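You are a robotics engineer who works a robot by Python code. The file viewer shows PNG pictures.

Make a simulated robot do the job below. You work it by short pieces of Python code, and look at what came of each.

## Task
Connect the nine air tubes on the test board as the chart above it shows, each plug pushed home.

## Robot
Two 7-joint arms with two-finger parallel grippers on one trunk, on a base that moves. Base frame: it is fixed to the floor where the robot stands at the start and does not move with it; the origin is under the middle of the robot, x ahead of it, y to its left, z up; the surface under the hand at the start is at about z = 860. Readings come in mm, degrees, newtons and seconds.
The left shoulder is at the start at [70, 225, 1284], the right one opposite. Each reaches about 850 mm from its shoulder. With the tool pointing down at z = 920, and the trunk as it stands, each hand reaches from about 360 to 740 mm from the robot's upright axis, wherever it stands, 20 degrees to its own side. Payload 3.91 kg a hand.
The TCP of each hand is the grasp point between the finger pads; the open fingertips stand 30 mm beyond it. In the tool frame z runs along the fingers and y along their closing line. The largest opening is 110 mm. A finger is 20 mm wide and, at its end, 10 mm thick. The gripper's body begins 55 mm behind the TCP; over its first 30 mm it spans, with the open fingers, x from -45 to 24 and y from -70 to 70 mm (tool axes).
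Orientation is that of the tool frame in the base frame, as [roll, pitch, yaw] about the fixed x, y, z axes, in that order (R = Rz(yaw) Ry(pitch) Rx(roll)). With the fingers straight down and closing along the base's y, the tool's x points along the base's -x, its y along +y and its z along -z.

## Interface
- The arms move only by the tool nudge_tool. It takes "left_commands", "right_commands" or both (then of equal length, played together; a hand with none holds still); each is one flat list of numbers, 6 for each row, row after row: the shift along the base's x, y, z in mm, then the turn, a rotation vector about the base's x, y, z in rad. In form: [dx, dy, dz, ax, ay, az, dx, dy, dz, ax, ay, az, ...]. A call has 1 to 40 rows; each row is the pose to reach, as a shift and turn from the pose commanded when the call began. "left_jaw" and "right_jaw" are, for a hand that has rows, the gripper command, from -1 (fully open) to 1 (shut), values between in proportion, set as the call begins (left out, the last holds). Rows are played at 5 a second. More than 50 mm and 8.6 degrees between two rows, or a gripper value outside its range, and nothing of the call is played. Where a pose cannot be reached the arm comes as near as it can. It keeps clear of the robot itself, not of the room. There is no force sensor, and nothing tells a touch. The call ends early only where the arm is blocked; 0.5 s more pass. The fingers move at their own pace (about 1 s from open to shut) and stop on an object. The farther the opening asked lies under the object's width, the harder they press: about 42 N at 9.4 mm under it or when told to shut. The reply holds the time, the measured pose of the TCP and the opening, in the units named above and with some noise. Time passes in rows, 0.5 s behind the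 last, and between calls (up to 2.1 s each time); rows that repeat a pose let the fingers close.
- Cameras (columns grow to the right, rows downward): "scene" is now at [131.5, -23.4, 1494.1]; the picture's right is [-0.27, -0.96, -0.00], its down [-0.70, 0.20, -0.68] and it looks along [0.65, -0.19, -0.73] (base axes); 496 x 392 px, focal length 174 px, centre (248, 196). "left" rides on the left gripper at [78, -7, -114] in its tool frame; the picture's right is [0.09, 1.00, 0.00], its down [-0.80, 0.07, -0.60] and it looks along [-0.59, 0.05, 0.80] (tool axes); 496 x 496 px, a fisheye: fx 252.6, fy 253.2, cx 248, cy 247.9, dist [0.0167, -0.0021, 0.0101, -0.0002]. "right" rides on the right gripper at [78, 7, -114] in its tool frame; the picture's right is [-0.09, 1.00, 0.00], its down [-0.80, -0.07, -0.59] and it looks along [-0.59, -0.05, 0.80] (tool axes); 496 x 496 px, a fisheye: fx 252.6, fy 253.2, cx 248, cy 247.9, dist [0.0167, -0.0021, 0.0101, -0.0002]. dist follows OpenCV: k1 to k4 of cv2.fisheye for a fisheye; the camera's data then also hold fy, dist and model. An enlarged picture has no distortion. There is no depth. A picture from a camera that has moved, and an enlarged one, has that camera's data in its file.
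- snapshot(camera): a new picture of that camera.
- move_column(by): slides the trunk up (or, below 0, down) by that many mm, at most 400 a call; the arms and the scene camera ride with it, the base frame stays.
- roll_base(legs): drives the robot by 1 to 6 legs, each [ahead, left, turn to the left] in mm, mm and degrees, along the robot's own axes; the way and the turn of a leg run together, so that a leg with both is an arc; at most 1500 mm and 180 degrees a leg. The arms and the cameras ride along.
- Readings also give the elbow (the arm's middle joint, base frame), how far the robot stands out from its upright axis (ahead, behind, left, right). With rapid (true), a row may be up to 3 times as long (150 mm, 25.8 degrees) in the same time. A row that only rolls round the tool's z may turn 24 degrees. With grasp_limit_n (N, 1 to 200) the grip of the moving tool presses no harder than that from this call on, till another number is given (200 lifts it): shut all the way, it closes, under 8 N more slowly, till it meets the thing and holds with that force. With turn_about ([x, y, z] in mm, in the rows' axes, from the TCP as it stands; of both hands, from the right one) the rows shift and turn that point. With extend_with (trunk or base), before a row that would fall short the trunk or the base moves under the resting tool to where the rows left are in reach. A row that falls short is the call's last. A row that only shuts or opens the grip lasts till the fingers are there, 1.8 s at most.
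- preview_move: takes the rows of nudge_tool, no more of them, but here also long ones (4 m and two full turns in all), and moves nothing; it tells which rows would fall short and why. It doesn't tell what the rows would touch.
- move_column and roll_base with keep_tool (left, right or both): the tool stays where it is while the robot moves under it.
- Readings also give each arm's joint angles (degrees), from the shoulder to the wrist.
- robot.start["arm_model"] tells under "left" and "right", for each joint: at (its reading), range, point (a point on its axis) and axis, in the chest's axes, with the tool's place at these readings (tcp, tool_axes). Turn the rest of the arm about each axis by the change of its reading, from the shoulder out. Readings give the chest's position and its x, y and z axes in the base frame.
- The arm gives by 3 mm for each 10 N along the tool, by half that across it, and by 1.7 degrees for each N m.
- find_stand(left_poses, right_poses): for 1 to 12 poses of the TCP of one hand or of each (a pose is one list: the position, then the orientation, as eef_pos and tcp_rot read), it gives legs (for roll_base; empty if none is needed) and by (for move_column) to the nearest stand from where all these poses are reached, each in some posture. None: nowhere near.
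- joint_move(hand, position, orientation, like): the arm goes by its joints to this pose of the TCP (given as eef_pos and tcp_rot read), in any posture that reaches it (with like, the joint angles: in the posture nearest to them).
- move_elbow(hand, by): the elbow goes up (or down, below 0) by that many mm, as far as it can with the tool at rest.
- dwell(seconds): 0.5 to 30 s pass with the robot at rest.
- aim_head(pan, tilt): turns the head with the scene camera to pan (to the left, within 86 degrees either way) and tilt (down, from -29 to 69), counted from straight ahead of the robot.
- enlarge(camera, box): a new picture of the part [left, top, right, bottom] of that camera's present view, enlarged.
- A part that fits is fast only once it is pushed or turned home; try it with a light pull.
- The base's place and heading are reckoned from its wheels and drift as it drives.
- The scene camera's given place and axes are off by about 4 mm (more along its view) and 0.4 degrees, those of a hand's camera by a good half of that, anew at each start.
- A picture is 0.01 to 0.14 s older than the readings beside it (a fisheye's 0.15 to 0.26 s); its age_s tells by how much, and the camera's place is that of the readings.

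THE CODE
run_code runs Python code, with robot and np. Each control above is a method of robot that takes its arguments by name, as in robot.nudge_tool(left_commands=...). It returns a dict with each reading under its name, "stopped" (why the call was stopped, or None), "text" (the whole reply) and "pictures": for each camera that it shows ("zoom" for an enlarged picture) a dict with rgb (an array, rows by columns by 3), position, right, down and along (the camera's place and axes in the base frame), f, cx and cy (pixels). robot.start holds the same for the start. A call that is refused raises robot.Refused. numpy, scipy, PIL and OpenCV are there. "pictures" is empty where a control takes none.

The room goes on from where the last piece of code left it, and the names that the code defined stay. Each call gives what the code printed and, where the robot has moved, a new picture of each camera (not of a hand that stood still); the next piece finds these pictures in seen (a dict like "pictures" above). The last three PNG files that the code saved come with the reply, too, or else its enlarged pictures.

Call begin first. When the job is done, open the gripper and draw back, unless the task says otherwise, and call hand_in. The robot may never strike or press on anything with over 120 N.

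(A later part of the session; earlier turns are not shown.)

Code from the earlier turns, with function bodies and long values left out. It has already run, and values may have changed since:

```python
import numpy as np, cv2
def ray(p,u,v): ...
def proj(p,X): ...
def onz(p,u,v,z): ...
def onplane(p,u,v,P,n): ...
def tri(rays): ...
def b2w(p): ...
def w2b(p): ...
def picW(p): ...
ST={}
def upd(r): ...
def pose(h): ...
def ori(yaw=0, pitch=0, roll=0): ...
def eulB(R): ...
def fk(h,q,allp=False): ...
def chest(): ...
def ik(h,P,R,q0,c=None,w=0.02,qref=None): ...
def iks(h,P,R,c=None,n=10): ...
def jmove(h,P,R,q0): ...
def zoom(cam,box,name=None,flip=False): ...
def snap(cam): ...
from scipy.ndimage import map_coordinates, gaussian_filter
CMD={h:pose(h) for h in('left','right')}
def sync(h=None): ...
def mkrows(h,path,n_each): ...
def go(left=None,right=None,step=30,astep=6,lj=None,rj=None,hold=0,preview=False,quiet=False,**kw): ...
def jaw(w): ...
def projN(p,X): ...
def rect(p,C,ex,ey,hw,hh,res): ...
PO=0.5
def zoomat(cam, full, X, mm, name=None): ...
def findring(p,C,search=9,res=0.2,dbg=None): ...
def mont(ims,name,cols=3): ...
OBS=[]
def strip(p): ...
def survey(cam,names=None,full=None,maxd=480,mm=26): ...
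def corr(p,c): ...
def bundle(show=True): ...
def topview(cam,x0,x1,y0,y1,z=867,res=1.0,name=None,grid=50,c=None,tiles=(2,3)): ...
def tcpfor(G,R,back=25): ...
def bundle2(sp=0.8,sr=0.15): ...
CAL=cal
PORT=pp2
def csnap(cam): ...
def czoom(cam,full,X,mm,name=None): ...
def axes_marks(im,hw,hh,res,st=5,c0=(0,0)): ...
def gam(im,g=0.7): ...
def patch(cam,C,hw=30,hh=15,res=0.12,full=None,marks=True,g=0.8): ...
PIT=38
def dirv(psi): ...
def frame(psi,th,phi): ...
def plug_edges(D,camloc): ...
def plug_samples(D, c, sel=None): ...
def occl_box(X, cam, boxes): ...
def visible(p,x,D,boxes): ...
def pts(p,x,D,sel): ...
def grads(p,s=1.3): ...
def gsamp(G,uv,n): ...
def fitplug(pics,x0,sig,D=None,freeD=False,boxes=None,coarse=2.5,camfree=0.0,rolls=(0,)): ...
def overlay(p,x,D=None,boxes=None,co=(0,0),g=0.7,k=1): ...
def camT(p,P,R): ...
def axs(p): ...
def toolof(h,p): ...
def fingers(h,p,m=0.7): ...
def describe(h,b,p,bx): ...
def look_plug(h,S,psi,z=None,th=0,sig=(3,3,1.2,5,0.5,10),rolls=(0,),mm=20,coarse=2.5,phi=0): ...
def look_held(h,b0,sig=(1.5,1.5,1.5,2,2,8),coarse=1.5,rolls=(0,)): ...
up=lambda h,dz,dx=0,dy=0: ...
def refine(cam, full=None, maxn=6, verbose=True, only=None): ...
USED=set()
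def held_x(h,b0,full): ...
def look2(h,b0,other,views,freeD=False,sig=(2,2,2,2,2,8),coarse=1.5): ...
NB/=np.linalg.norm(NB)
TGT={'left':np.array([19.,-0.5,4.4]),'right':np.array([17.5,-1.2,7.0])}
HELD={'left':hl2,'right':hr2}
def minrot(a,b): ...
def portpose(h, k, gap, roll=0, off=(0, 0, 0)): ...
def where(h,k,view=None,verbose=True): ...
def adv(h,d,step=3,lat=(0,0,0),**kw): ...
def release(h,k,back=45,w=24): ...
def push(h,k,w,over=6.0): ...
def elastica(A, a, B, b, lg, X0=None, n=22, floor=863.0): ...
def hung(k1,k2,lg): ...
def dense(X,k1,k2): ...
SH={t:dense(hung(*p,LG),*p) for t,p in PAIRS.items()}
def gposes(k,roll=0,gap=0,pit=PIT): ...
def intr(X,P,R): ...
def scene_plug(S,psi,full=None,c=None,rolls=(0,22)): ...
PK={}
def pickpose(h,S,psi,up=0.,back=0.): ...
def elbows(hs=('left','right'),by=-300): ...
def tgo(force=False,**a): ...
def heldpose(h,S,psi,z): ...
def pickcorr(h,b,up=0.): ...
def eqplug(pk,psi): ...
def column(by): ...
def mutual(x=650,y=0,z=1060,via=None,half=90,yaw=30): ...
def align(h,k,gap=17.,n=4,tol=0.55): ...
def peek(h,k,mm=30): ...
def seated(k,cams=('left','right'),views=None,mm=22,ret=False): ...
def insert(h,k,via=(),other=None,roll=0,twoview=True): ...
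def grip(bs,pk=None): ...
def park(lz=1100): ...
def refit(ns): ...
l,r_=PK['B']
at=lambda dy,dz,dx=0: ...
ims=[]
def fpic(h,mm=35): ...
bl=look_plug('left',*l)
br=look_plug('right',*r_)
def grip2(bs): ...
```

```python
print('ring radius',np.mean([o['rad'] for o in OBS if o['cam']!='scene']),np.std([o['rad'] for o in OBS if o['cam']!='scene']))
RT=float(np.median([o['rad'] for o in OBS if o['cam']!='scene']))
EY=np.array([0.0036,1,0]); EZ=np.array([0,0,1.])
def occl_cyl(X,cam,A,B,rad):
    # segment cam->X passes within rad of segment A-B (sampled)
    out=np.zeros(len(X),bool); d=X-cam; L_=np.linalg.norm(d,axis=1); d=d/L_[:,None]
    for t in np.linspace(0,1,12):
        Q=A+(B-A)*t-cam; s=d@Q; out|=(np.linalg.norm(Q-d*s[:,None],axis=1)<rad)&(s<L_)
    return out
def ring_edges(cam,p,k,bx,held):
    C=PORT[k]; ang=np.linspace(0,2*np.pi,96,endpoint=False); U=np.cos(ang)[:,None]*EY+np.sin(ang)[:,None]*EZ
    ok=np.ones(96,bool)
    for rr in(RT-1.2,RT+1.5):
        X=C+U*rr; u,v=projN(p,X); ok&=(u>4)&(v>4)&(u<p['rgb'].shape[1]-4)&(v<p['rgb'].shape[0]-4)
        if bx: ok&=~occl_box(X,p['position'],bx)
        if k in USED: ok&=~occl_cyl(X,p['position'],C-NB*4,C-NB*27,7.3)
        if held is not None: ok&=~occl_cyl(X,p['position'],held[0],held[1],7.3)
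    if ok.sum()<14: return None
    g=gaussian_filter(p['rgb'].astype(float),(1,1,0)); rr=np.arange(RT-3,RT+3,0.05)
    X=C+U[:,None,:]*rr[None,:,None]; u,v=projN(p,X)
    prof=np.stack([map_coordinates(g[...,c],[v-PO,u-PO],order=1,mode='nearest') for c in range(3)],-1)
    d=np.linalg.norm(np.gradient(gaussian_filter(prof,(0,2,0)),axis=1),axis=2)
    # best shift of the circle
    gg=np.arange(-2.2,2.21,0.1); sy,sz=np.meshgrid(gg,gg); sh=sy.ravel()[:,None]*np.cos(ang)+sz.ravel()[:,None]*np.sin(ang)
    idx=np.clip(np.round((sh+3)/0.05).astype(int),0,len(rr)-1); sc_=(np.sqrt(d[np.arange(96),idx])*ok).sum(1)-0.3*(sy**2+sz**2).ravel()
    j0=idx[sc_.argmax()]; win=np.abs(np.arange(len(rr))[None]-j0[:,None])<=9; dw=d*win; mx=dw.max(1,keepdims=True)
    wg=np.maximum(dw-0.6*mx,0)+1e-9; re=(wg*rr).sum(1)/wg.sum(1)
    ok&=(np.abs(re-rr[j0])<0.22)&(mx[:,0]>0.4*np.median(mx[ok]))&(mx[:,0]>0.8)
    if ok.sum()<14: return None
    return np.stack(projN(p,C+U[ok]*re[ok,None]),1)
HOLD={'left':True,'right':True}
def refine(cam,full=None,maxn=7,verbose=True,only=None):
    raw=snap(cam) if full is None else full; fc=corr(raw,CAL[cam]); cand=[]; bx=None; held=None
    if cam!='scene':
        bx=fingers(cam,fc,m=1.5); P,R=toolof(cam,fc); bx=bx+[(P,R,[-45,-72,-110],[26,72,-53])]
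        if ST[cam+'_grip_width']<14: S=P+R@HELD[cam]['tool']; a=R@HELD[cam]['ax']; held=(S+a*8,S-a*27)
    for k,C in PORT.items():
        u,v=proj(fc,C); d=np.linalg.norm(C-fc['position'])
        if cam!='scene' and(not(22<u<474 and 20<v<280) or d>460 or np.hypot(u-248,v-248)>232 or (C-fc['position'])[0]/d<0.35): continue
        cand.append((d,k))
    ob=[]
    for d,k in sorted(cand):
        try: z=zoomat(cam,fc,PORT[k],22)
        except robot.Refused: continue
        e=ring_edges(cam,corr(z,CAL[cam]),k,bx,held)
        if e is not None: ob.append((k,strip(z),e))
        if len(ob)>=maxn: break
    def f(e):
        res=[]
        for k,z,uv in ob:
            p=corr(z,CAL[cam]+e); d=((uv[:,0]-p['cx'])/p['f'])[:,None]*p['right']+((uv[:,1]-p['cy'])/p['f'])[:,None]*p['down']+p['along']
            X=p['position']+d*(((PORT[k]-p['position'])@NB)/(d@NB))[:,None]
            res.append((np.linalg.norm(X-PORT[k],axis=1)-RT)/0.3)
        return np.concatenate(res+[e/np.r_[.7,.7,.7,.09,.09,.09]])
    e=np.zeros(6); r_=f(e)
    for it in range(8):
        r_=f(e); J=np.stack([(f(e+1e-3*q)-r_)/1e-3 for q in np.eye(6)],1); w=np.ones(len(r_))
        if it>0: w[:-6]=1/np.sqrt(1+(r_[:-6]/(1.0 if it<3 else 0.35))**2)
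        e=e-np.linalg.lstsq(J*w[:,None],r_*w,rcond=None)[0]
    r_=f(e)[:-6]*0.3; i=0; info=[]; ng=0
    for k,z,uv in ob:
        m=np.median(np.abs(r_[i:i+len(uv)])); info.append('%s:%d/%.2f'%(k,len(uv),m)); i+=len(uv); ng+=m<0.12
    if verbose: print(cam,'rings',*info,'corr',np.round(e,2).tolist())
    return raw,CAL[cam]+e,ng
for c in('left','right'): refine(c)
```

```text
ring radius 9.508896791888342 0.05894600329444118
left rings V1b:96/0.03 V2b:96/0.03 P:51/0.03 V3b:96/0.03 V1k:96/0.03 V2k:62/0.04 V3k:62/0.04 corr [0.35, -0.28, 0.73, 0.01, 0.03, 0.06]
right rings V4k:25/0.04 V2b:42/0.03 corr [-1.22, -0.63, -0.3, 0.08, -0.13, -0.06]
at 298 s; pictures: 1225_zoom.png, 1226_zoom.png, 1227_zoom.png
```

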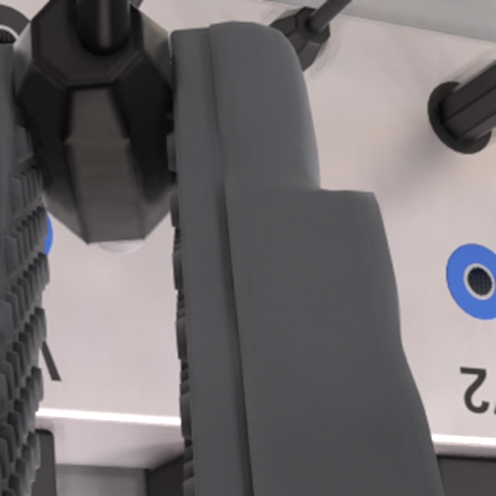

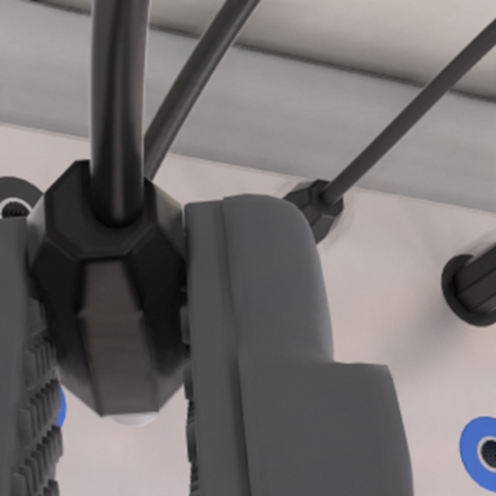

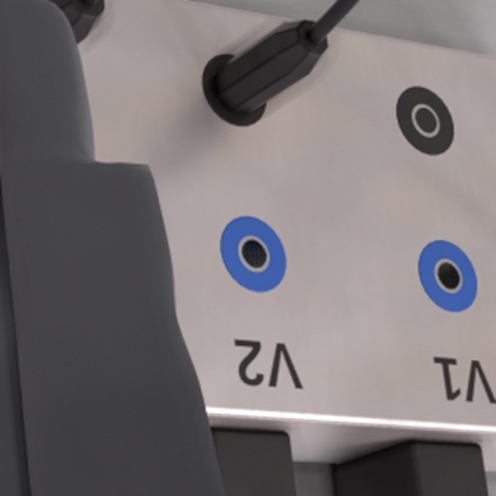

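```python
tgo(left=[([550,-90,1060],ori(0,PIT))],right=[([560,-320,1070],ori(25,PIT))],step=20)
column(-50)
ok=insert('left','V4k',via=[([600,-108,1040],ori(0,PIT)),portpose('left','V4k',65,off=(0,0,40))],other=[([600,-320,1060],ori(35,PIT)),([640,-320,1050],ori(40,PIT))])
```

```text
left at [ 550.7  -90.6 1060.3] err [ 0.7 -0.6  0.3] [ 0.2 -0.4 -0.3] grip 11.2 q [ 36   9 -69  96 -24 -86  93]
right at [ 561.6 -319.9 1069.6] err [ 1.6  0.1 -0.4] [-0.1  0.1 -0.3] grip 11.1 q [  6  80 -28 114 -35 -14  79]
chest z 1369.3 [array([ 0.4, -0.2,  0.7]), array([1.8, 1.7, 0.1])] [ 33   6 -60 100 -30 -93  90] [ 12  85 -27 119 -40 -12  86]
left at [ 687.1 -112.7  969.2] err [2.5 0.  0.2] [-0.2 -0.1 -0. ] grip 11.2 q [ 49  -2 -70  61 -19 -64  86]
right at [ 642.7 -319.1 1049.8] err [ 2.7  0.9 -0.2] [-0.1 -0.4 -0. ] grip 11.1 q [ 31  63 -32  93 -57  -5  59]
left plug [716.4, -114.0, 943.4, -0.7, 0.2, -0.6] score 0.36 from corner (fwd,left,up) [20.  -0.4  3.9] yaw,pitch in hand [ 1.  -0.7] sd [0.42, 0.08, 0.17, 0.18, 0.18, 0.78]
  tip change in grip [0.22, -0.36, 0.38]
  left->V4k gap 18.53 tip off (y,z) -0.99 0.47  angle(y,z) 0.06 0.05 rings 3
  left->V4k gap 17.51 tip off (y,z) 0.35 -0.11  angle(y,z) 0.06 0.03 rings 3
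  left->V4k gap 9.47 tip off (y,z) 0.38 -0.10  angle(y,z) -0.18 -0.07 rings 3
left at [ 702.8 -112.6  969.8] err [-6.5 -0.5  1.2] [0.1 0.7 0. ] grip 11.2 q [ 50  -5 -68  54 -20 -61  84]
_rot: [-179.5, 38.2, -160.1]
right_grip_width: 11.1
right_joint angles: [31.5, 62.7, -32.7, 92.2, -57.6, -5.4, 58.4]
right_elbow: [124.9, -418.1, 1252.4]
left joints allow a turn about the tool's z of: [200.0, -80.0]
trunk travel left (down, up): [-862.0, 78.0]
robot x, y, heading: [142.0, 93.1, -20.3]
stands out: [657.0, 265.0, 283.0, 562.0]
chest position: [142.8, 89.2, 1367.6]
chest axes: [[0.9378, -0.3471, -0.0012], [0.3471, 0.9378, 0.0017], [0.0005, -0.002, 1.0]]
head pan, tilt: [0.0, 48.1]
  left->V4k gap 0.36 tip off (y,z) 0.30 -0.29  angle(y,z) -0.68 -0.11 rings 3
  left->V4k gap 0.41 tip off (y,z) 0.35 -0.13  angle(y,z) 0.25 -0.19 rings 3
  lag pushing -6.5, pulling 2.7; gap 0.36 -> 0.41
V4k HOME
at 311 s; pictures: scene, right, left, z1.png
```

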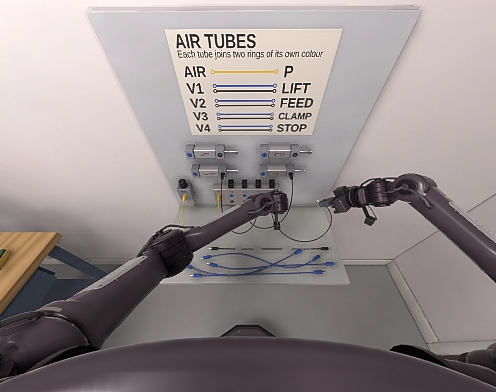

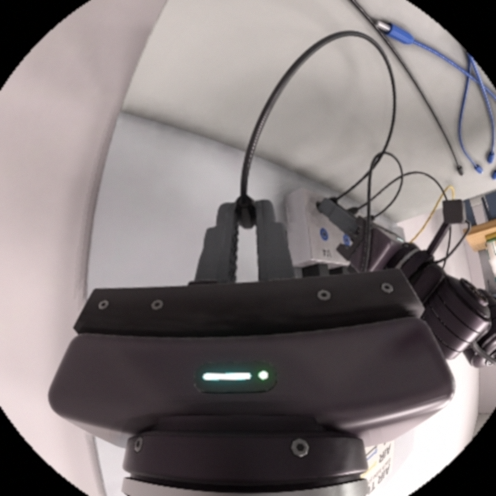

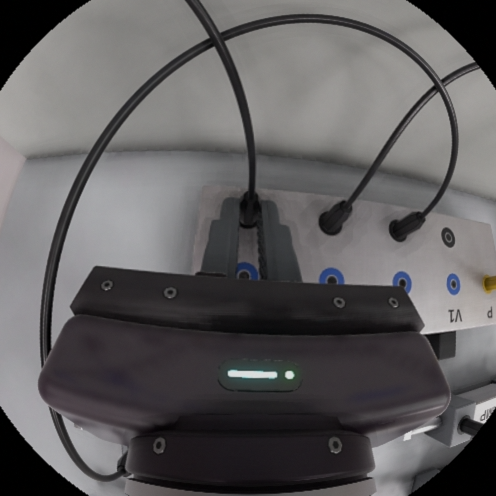

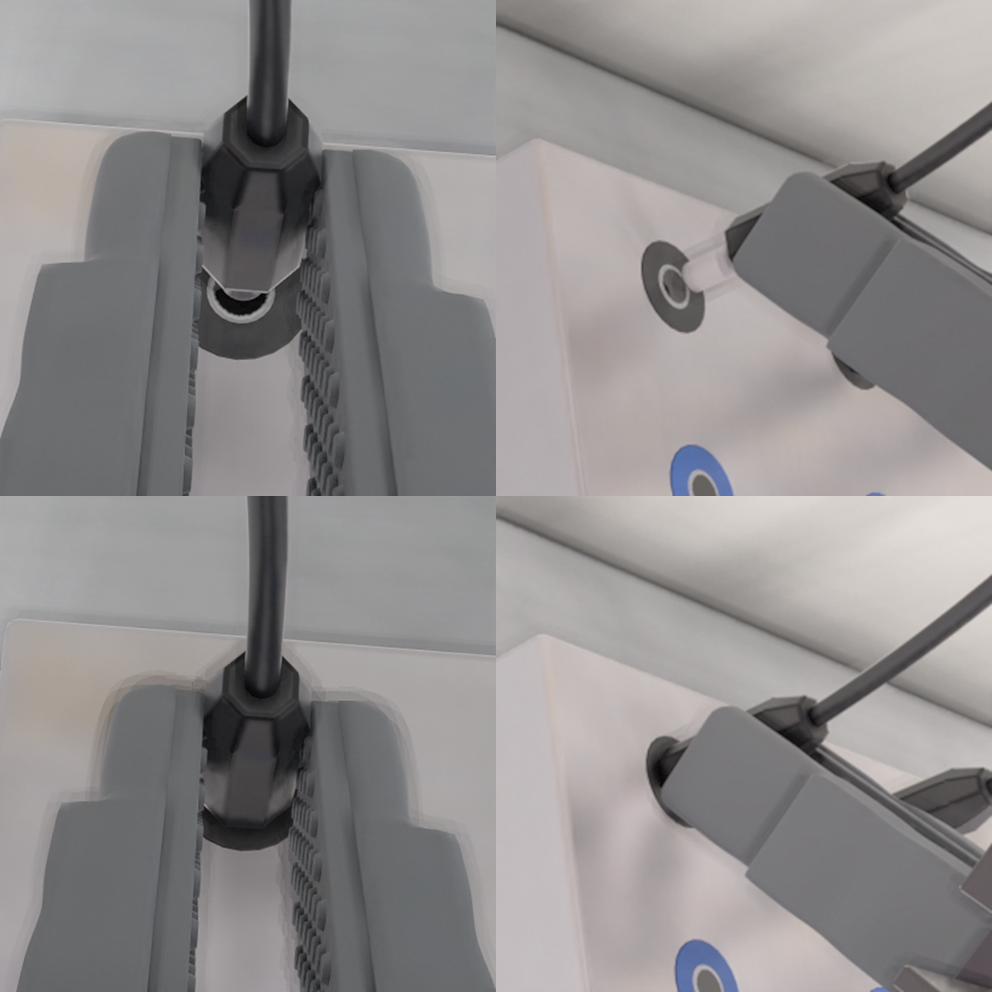

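```python
V={c:refine(c) for c in('left','right')}
b=look2('left',HELD['left'],'right',V,coarse=0.8); g=(PORT['V4k']-b['x'][:3])@NB; print('gap',g)
mont([b['im'],b['im2']],'z2.png')
assert g<0.45
release('left','V4k')
tgo(left=[([610,-110,1050],ori(0,PIT)),([520,-90,1070],ori(0,PIT))],quiet=True,step=20)
column(50)
ok=insert('right','STOPk',via=[([610,-260,1140],ori(20,PIT)),([620,-195,1225],ori(0,PIT))],other=([510,100,1080],ori(0,PIT)))
```

```text
left rings V3k:61/0.03 V2k:62/0.03 V1k:96/0.03 corr [-0.1, 0.47, -0.31, -0.02, -0.02, -0.06]
right rings V4b:94/0.03 V4k:57/0.05 V3b:68/0.05 corr [0.26, -0.31, -0.54, 0.03, 0.01, -0.08]
left plug [735.7, -113.6, 943.0, -0.3, 0.1, 1.0] score 0.26 from corner (fwd,left,up) [20.4 -0.2  3.6] yaw,pitch in hand [ 1.2 -0.9] sd [0.13, 0.12, 0.1, 0.19, 0.14, 0.68]
gap -0.3464286085675155
chest z 1414.9 [array([0. , 0.6, 0.7]), array([ 3.1,  1.6, -1.1])] [ 34   9 -68 102 -29 -92  98] [ 28  60 -34  88 -52  -6  53]
left at [ 511.7  100.7 1080.8] err [1.7 0.7 0.8] [-0.2 -0.1  0.1] grip 24.3 q [ 10  37 -40 127 -36 -80  88]
right at [ 690.  -176.4 1227.6] err [ 2.9  1.2 -0.5] [-0.2  0.1 -0.1] grip 11.1 q [ 87  44 -80 100 -74 -32 138]
right plug [717.8, -176.6, 1206.5, 0.2, 0.4, -0.7] score 0.35 from corner (fwd,left,up) [17.2 -1.1  7.2] yaw,pitch in hand [0.1 0.3] sd [0.41, 0.08, 0.16, 0.19, 0.18, 0.78]
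  tip change in grip [-0.23, 0.52, 0.11]
  right->STOPk gap 16.86 tip off (y,z) 1.99 -0.11  angle(y,z) -0.12 0.06 rings 7
  right->STOPk gap 16.92 tip off (y,z) -0.00 0.01  angle(y,z) -0.11 0.12 rings 7
  right->STOPk gap 9.35 tip off (y,z) -0.43 0.11  angle(y,z) -0.27 0.10 rings 7
  right->STOPk gap -0.28 tip off (y,z) -0.46 0.12  angle(y,z) -0.70 0.09 rings 7
right at [ 707.  -178.4 1228.2] err [6.6 1.2 0. ] [-0.2 -0.2 -0.3] grip 11.1 q [ 86  43 -79  96 -73 -32 135]
ot: [-179.8, 38.4, 159.8]
right_grip_width: 11.1
right_joint angles: [86.4, 42.9, -79.2, 96.3, -72.6, -31.8, 135.4]
right_elbow: [282.1, -400.0, 1403.3]
right joints allow a turn about the tool's z of: [40.0, -330.0]
trunk travel left (down, up): [-912.0, 28.0]
robot x, y, heading: [142.4, 92.9, -20.3]
stands out: [659.0, 265.0, 472.0, 488.0]
chest position: [149.2, 89.5, 1415.5]
chest axes: [[0.9379, -0.3468, -0.0055], [0.3468, 0.9379, 0.0004], [0.005, -0.0023, 1.0]]
head pan, tilt: [0.0, 48.1]
  right->STOPk gap -0.34 tip off (y,z) -0.43 0.21  angle(y,z) 0.17 0.28 rings 6
  lag pushing -2.9, pulling 6.6; gap -0.28 -> -0.34
STOPk HOME
at 329 s; pictures: scene, right, left, z2.png, z1.png
```

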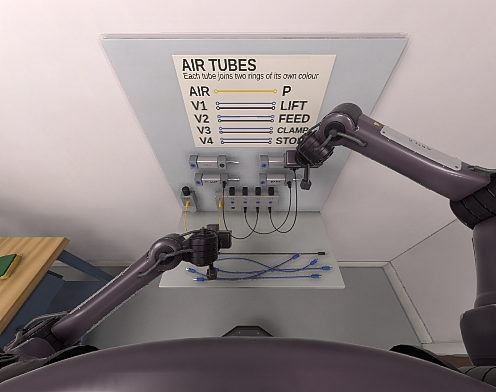

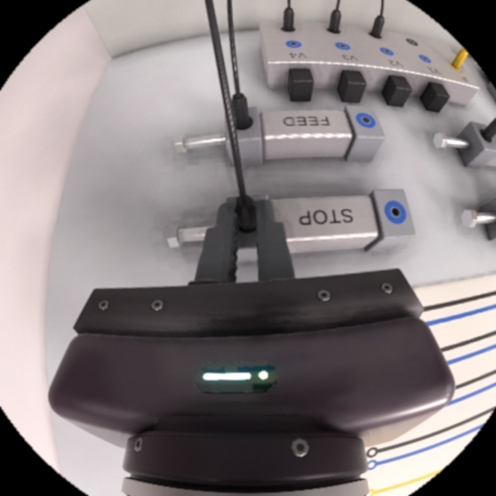

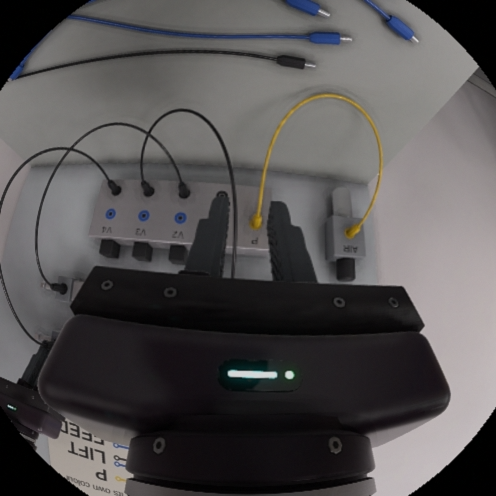

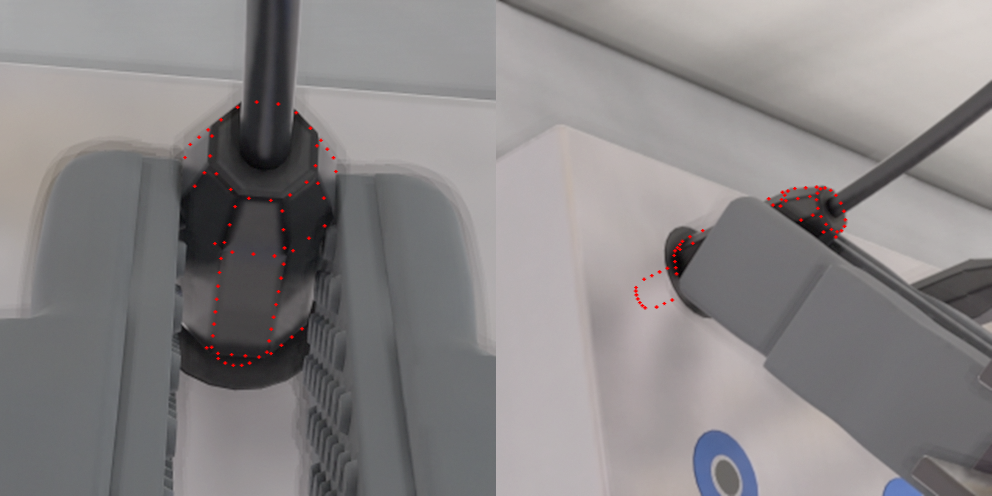

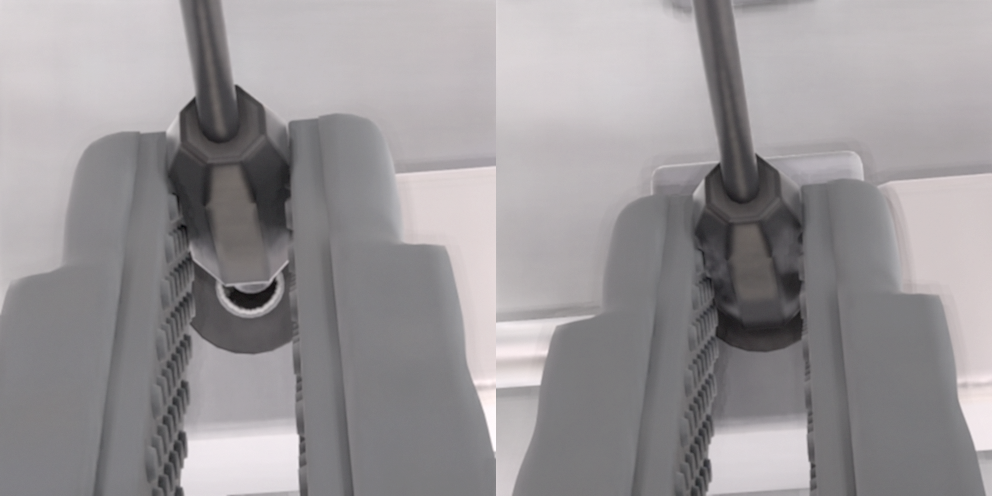

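```python
def adv(h,d,step=3,lat=(0,0,0),**kw):
    import io,contextlib
    with contextlib.redirect_stdout(io.StringIO()):
        r=go(**{h:(CMD[h][0]+NB*d+np.array(lat),CMD[h][1])},step=step,hold=2,quiet=True,**kw)
    e=pose(h)[0]-CMD[h][0]
    if r['stopped'] or np.linalg.norm(e)>9: print('  adv:',r['stopped'],e)
    return r
release('right','STOPk')
tgo(right=[([600,-240,1240],ori(0,PIT)),([570,-330,1120],ori(0,PIT))],rj=jaw(22),quiet=True)
elbows(('right',),-200)
refit('C')
l,r_=PK['C']
tgo(left=[([490,130,1030],ori(25,PIT)),([480,130,965],ori(55,PIT)),pickpose('left',[500,149],72,35,4),pickpose('left',l[0],85,26,4),pickpose('left',*l,13,4)],
    right=[([520,-340,1050],ori(-20,PIT)),([490,-330,980],ori(-55,PIT)),pickpose('right',[500,-351],-80,40,4),pickpose('right',*r_,28,4),pickpose('right',*r_,13,4)],hold=2,step=22,lj=jaw(22))
bl=look_plug('left',*l); br=look_plug('right',*r_); mont([bl['im'],br['im']],'z1.png')
```

```text
right elbow [ 165.6 -436.5 1196.7] [  0  43   8 118 -72 -49  89] [2.1 2.6 0.7]
C [537.9 149.8 867.2  89.4  -0.1   5.3] 0.18
C [ 535.6 -351.1  867.2  -89.7   -0.3   -6.8] 0.40
left at [539.1 116.5 905. ] err [ 2.   0.8 -0.6] [ 0.3  0.4 -0.2] grip 22.3 q [  26    8  -57   67    2 -105  134]
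right at [ 538.9 -315.5  904.1] err [2.3 2.7 1.1] [-0.   0.3 -0.1] grip 22.0 q [ 16  28 -43  79  10 -96 114]
left plug [540.2, 149.5, 867.7, 89.7, -0.3, -1.9] score 0.30 from corner (fwd,left,up) [22.2 -1.9 -9.2] yaw,pitch in hand [ 0.5 -0.5] sd [0.06, 0.55, 0.26, 0.14, 0.23, 0.67]
right plug [534.6, -352.3, 867.5, -90.5, 0.3, -2.9] score 0.29 from corner (fwd,left,up) [23.3 -4.4 -6.9] yaw,pitch in hand [-0.5  0.1] sd [0.07, 0.56, 0.25, 0.15, 0.22, 0.71]
at 344 s; pictures: scene, right, left, z3.png, z1.png
```

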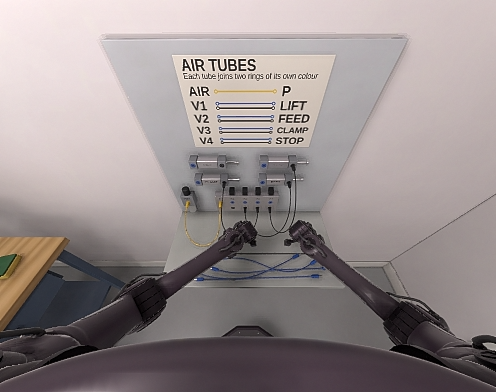

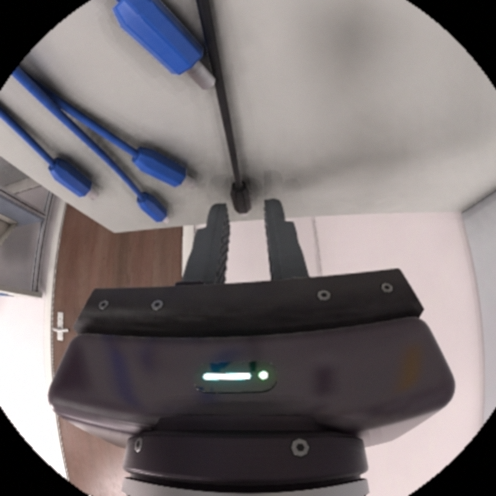

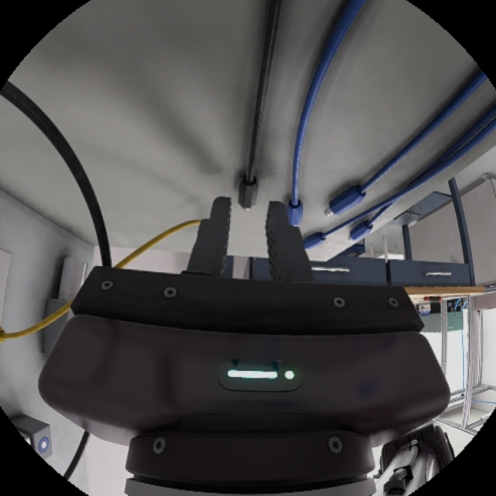

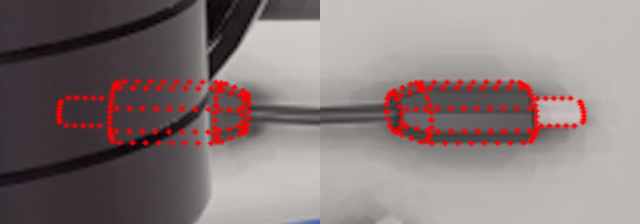

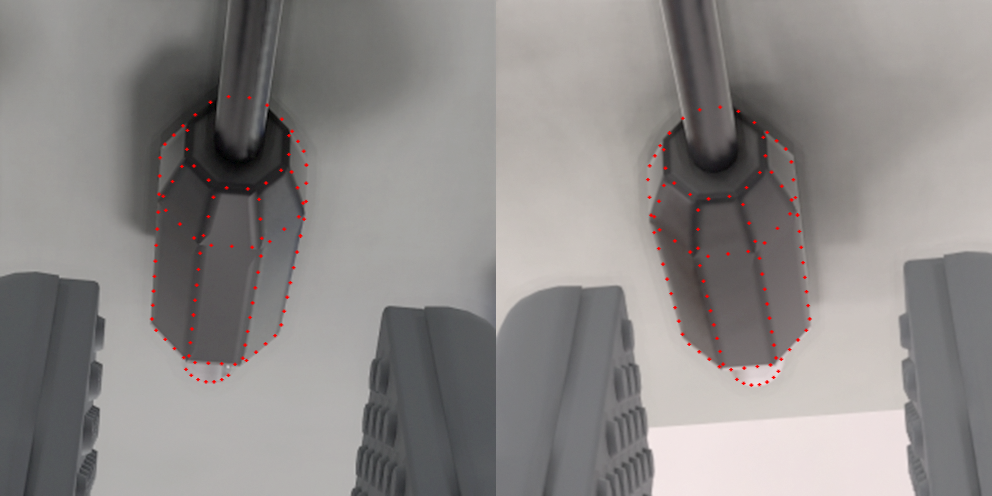

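```python
grip({'left':bl,'right':br})
tgo(left=[up('left',3,0,-2),up('left',6,0,-4),up('left',40,-6,-6),up('left',46,-35,-6)],right=[up('right',3,2,2),up('right',5,24,4),up('right',42,18,4),up('right',48,-35,4)],step=10)
mutual(510,40,1080,via=([([490,120,990],ori(45,PIT)),([490,130,1060],ori(0,PIT))],[([490,-250,990],ori(-45,PIT)),([500,-110,1060],ori(0,PIT))]))
DONE=['Y','3k','2k','4k']
for ro in(0,20,30,40): print(ro,{t:intr(SH[t],*gposes('V1k',ro)) for t in DONE})
```

```text
left plug [539.6, 147.6, 866.7, 90.1, -0.5, 1.0] score 0.32 from corner (fwd,left,up) [18.1  0.7  3.2] yaw,pitch in hand [ 0.9 -0.8] sd [0.06, 0.52, 0.21, 0.15, 0.2, 0.69]
right plug [535.0, -351.2, 866.7, -90.6, 0.2, -2.8] score 0.29 from corner (fwd,left,up) [18.2 -1.   6.2] yaw,pitch in hand [-0.5  0.2] sd [0.06, 0.55, 0.21, 0.15, 0.21, 0.71]
grips [11.1, 11.4]
left plug [539.2, 148.6, 867.9, 89.9, -0.7, -0.1] score 0.28 from corner (fwd,left,up) [19.5 -0.5  3.9] yaw,pitch in hand [ 0.7 -0.9] sd [0.09, 0.7, 0.28, 0.21, 0.24, 0.76]
right plug [533.9, -350.2, 868.8, -91.1, -0.1, -2.5] score 0.28 from corner (fwd,left,up) [16.4 -1.3  7.6] yaw,pitch in hand [-1.1 -0.1] sd [0.11, 0.76, 0.28, 0.25, 0.33, 0.82]
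left at [503.3 109.1 938.5] err [ 0.7 -1.7  0.5] [ 0.3 -0.2 -0.3] grip 11.1 q [  24   12  -59   80    4 -113  134]
right at [ 501.  -316.9  938.8] err [2.  2.3 1.3] [-0.   0.4 -0.2] grip 11.4 q [  10   35  -42   93   13 -102  113]
left at [ 510.7  131.5 1080. ] err [0.7 1.5 0. ] [-0.1  0.2  0.1] grip 11.1 q [ 20  58 -42 128 -47 -42  85]
right at [ 513.5  -49.2 1080.8] err [3.5 0.8 0.8] [-0.1  0.  -0.3] grip 11.4 q [  9  28 -31 122 -54 -63  70]
left rings P:62/0.05 AIR:62/0.03 V1k:46/0.05 V2b:20/0.02 V3b:25/0.02 V3k:63/0.03 corr [0.88, 0.25, 0.77, -0.04, -0.01, -0.06]
right rings V4b:96/0.05 V3b:96/0.04 V4k:62/0.05 V2b:34/0.07 V3k:62/0.05 V2k:54/0.06 V1b:24/0.01 corr [0.67, -0.18, 1.26, -0.03, 0.06, 0.02]
left plug [538.5, 115.4, 1053.9, -28.8, -0.8, 1.4] score 0.39 from corner (fwd,left,up) [21.2 -0.3  3.2] yaw,pitch in hand [ 1.1 -0.7] sd [0.09, 0.12, 0.08, 0.2, 0.12, 0.63]
left plug [538.5, 115.3, 1054.0, -29.1, -0.5, 1.7] score 0.39 from corner (fwd,left,up) [21.2 -0.4  3.3] yaw,pitch in hand [ 0.8 -0.4] sd [0.09, 0.12, 0.08, 0.23, 0.12, 0.62]
right plug [537.8, -34.7, 1058.0, 28.7, 0.5, -3.9] score 0.37 from corner (fwd,left,up) [17.6 -1.5  7.3] yaw,pitch in hand [-1.1  0.6] sd [0.09, 0.11, 0.08, 0.18, 0.11, 0.69]
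right plug [537.8, -34.6, 1058.0, 28.8, 0.6, -3.5] score 0.37 from corner (fwd,left,up) [17.6 -1.4  7.3] yaw,pitch in hand [-1.   0.7] sd [0.09, 0.11, 0.08, 0.18, 0.11, 0.67]
0 {'Y': {}, '3k': {'wrist': 22, 'cam': 8}, '2k': {}, '4k': {}}
20 {'Y': {}, '3k': {}, '2k': {}, '4k': {}}
30 {'Y': {}, '3k': {}, '2k': {}, '4k': {}}
40 {'Y': {}, '3k': {}, '2k': {}, '4k': {}}
at 357 s; pictures: scene, right, left, z1.png, z2.png
```

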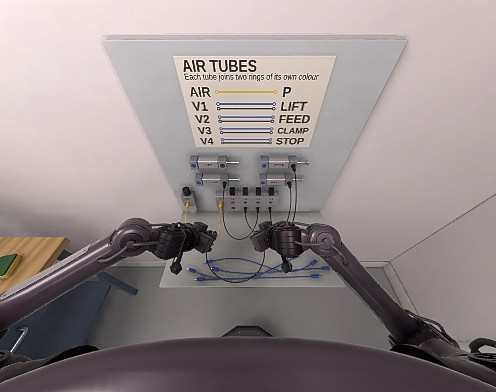

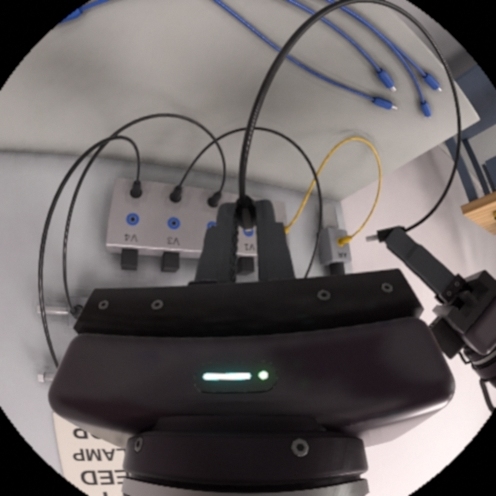

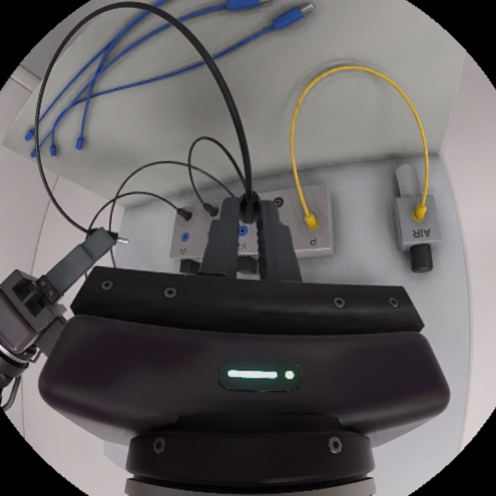

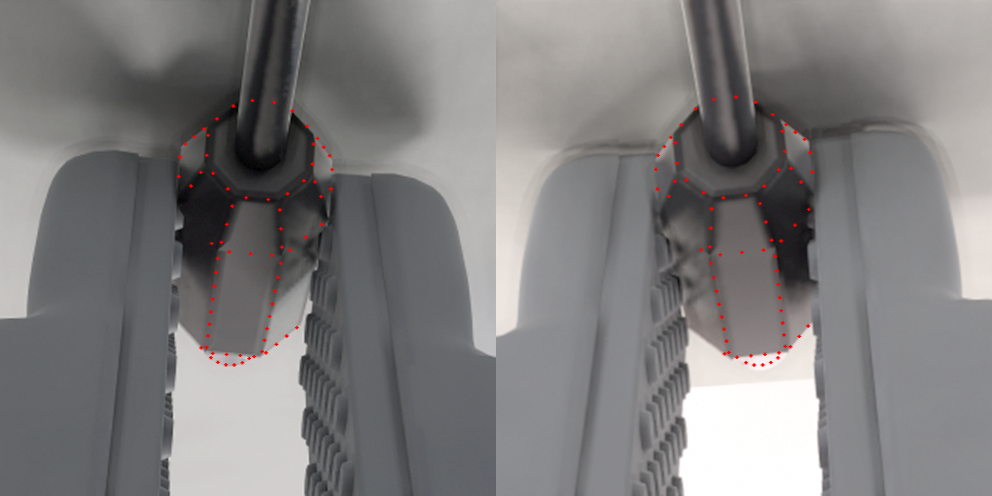

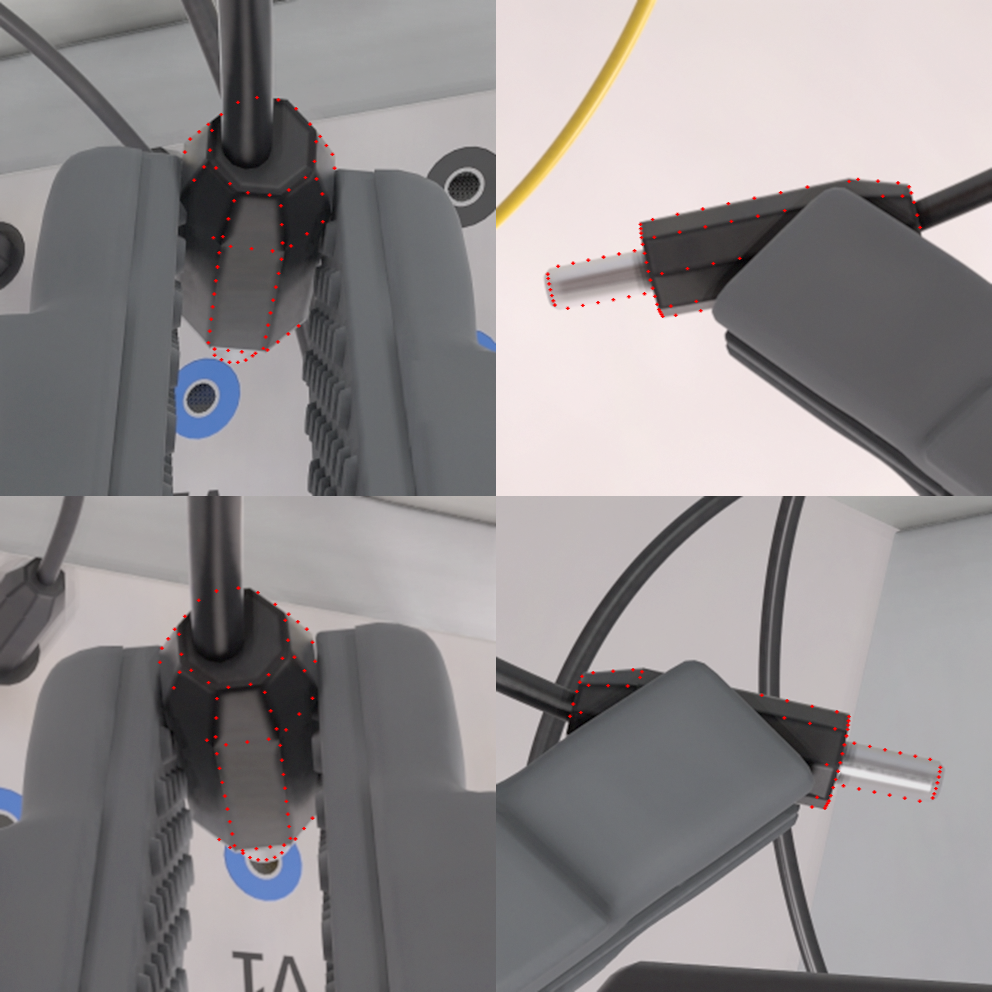

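```python
ok=insert('right','V1k',roll=25,via=[([540,-10,1060],ori(5,PIT,15)),portpose('right','V1k',130,25,off=(0,-35,70)),portpose('right','V1k',65,25,off=(0,-12,32))],other=[([540,200,1080],ori(-25,PIT)),([580,250,1070],ori(-30,PIT))])
```

```text
left at [ 580.   250.4 1070.7] err [-0.   0.4  0.7] [-0.2 -0.   0.2] grip 11.1 q [ 19  68 -36 113 -43 -20  76]
right at [689.2  60.6 964.8] err [1.  2.8 0.4] [-0.5 -0.   0.1] grip 11.3 q [ 30   6 -50  66 -12 -40  73]
right plug [718.0, 68.8, 943.9, 0.0, 0.2, 20.9] score 0.37 from corner (fwd,left,up) [17.6 -1.3  7.6] yaw,pitch in hand [-0.8  0.8] sd [0.41, 0.09, 0.16, 0.16, 0.19, 0.78]
  tip change in grip [0.02, 0.22, 0.32]
  right->V1k gap 17.85 tip off (y,z) 2.60 0.37  angle(y,z) 0.08 -0.10 rings 3
  right->V1k gap 16.57 tip off (y,z) -0.46 -1.03  angle(y,z) -0.01 -0.14 rings 3
  right->V1k gap 17.12 tip off (y,z) -0.41 0.20  angle(y,z) 0.02 -0.12 rings 3
  right->V1k gap 9.71 tip off (y,z) -0.20 -0.21  angle(y,z) -0.15 -0.15 rings 3
  right->V1k gap -0.04 tip off (y,z) -0.09 -0.28  angle(y,z) -0.43 -0.36 rings 3
  right->V1k gap 0.06 tip off (y,z) -0.17 -0.27  angle(y,z) -0.01 0.04 rings 3
  lag pushing -4.4, pulling 4.8; gap -0.04 -> 0.06
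V1k HOME
at 368 s; pictures: scene, right, left, z1.png
```

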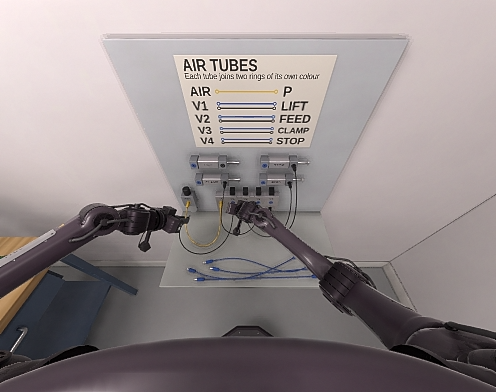

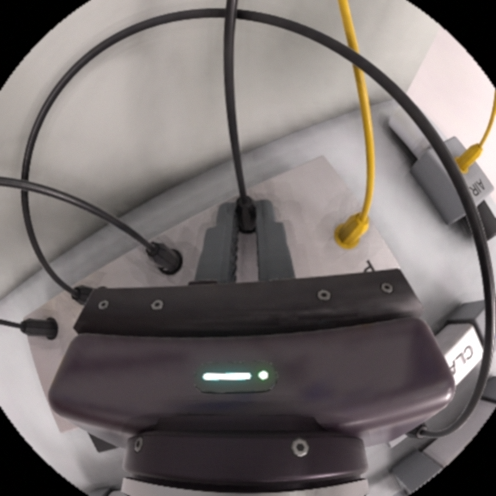

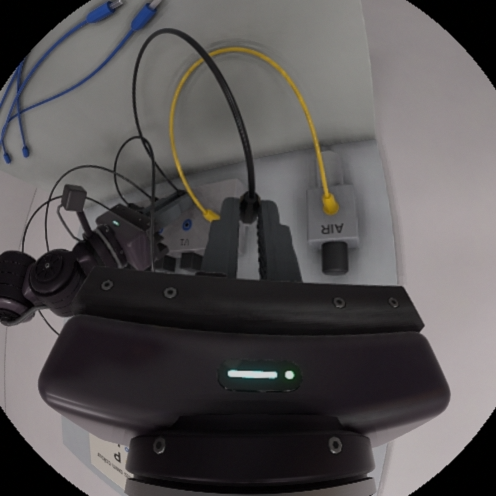

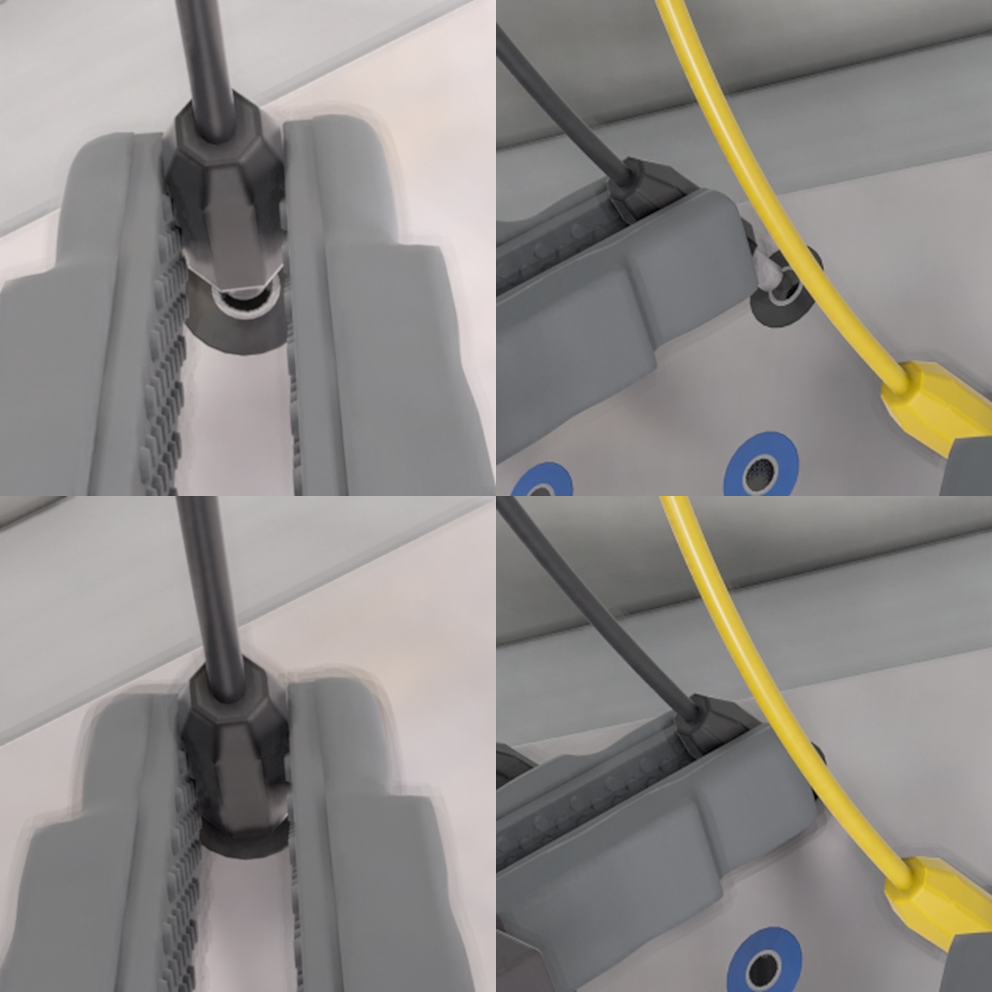

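```python
release('right','V1k')
tgo(right=[([600,0,1050],ori(0,PIT,25)),([520,-60,1080],ori(0,PIT,10)),([520,-200,1080],ori(0,PIT))],quiet=True,step=20)
ok=insert('left','LIFTk',via=[([580,200,1150],ori(-15,PIT)),([620,110,1225],ori(0,PIT))])
```

```text
left at [ 685.    94.2 1231.4] err [ 0.8  1.8 -0.5] [0.1 0.1 0.1] grip 11.1 q [ 95  32 -90  97 -74 -30 150]
left plug [716.4, 93.4, 1205.5, -0.0, -0.2, 0.8] score 0.34 from corner (fwd,left,up) [21.4 -0.5  3.3] yaw,pitch in hand [ 0.7 -0.6] sd [0.42, 0.08, 0.17, 0.18, 0.18, 0.79]
  tip change in grip [0.15, -0.14, -0.05]
  left->LIFTk gap 19.06 tip off (y,z) 0.10 0.46  angle(y,z) -0.05 -0.24 rings 7
  left->LIFTk gap 9.47 tip off (y,z) 0.29 0.26  angle(y,z) -0.29 -0.13 rings 7
  left->LIFTk gap -0.17 tip off (y,z) 0.17 0.08  angle(y,z) -0.61 0.03 rings 7
  left->LIFTk gap -0.13 tip off (y,z) 0.21 0.21  angle(y,z) 0.44 -0.10 rings 7
  lag pushing -5.0, pulling 3.8; gap -0.17 -> -0.13
LIFTk HOME
at 387 s; pictures: scene, right, left, z1.png
```

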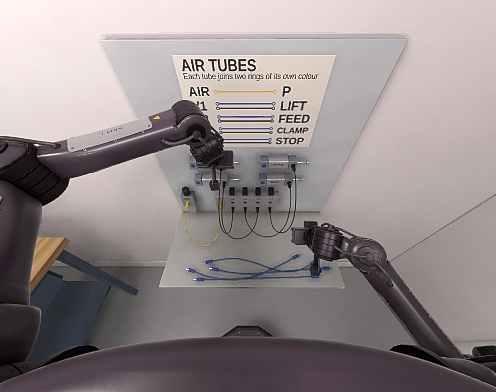

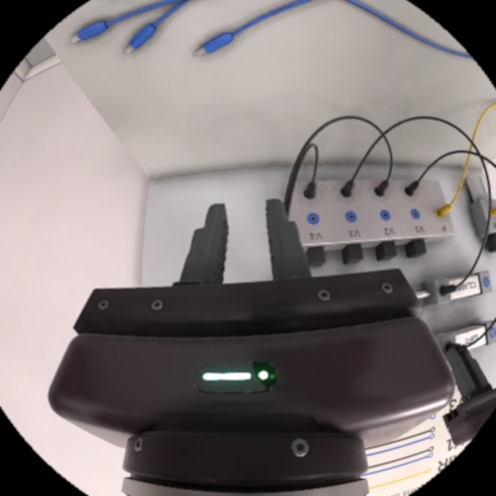

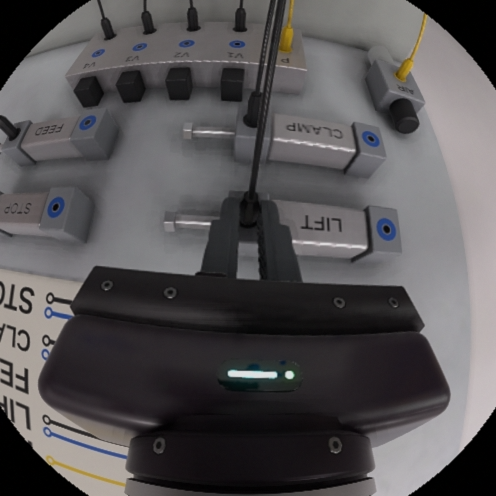

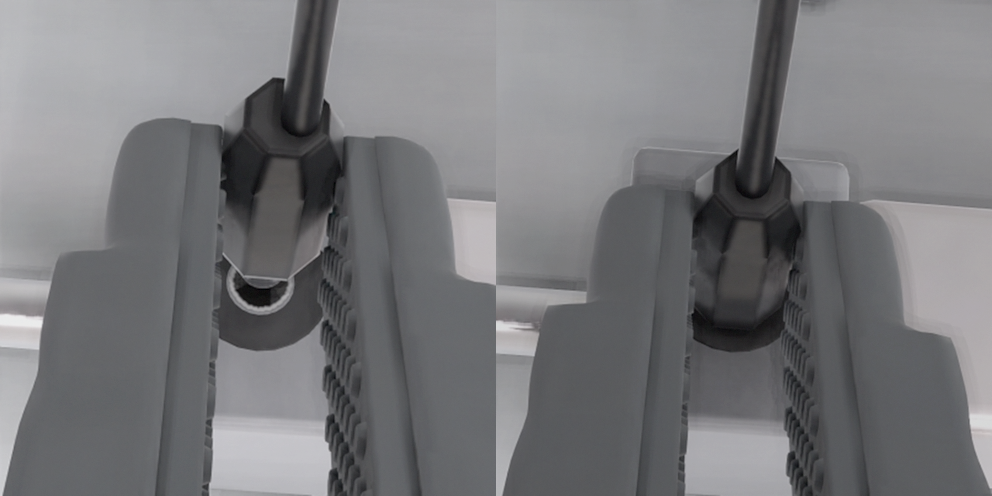

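```python
release('left','LIFTk'); DONE.append('1k')
tgo(left=[([610,200,1240],ori(0,PIT)),([590,330,1130],ori(0,PIT))],right=([570,-360,1100],ori(0,PIT)),hold=1,lj=jaw(22),rj=jaw(22))
elbows(('left',),-250)
tv=topview('scene',385,600,-380,290,res=0.5,name='z1.png',tiles=(1,4))
full=csnap('scene')
mont([czoom('scene',full,c,45)['rgb'] for c in([465,-105,865],[432,40,865],[468,-215,865])],'z2.png')
```

```text
left at [ 589.6  330.2 1130.9] err [-0.4  0.2  0.9] [ 0.1 -0.1 -0. ] grip 22.6 q [  87   81 -102  118  -42  -28  115]
right at [ 572.6 -359.7 1100.9] err [2.6 0.3 0.9] [-0.2  0.2 -0. ] grip 22.1 q [ -5  36  17 114 -69 -49  75]
left elbow [ 186.5  400.  1176.4] [  5  36  12 114 -79 -53  86] [0.2 0.  0.4]
at 397 s; pictures: scene, right, left, z1.png, z2.png
```

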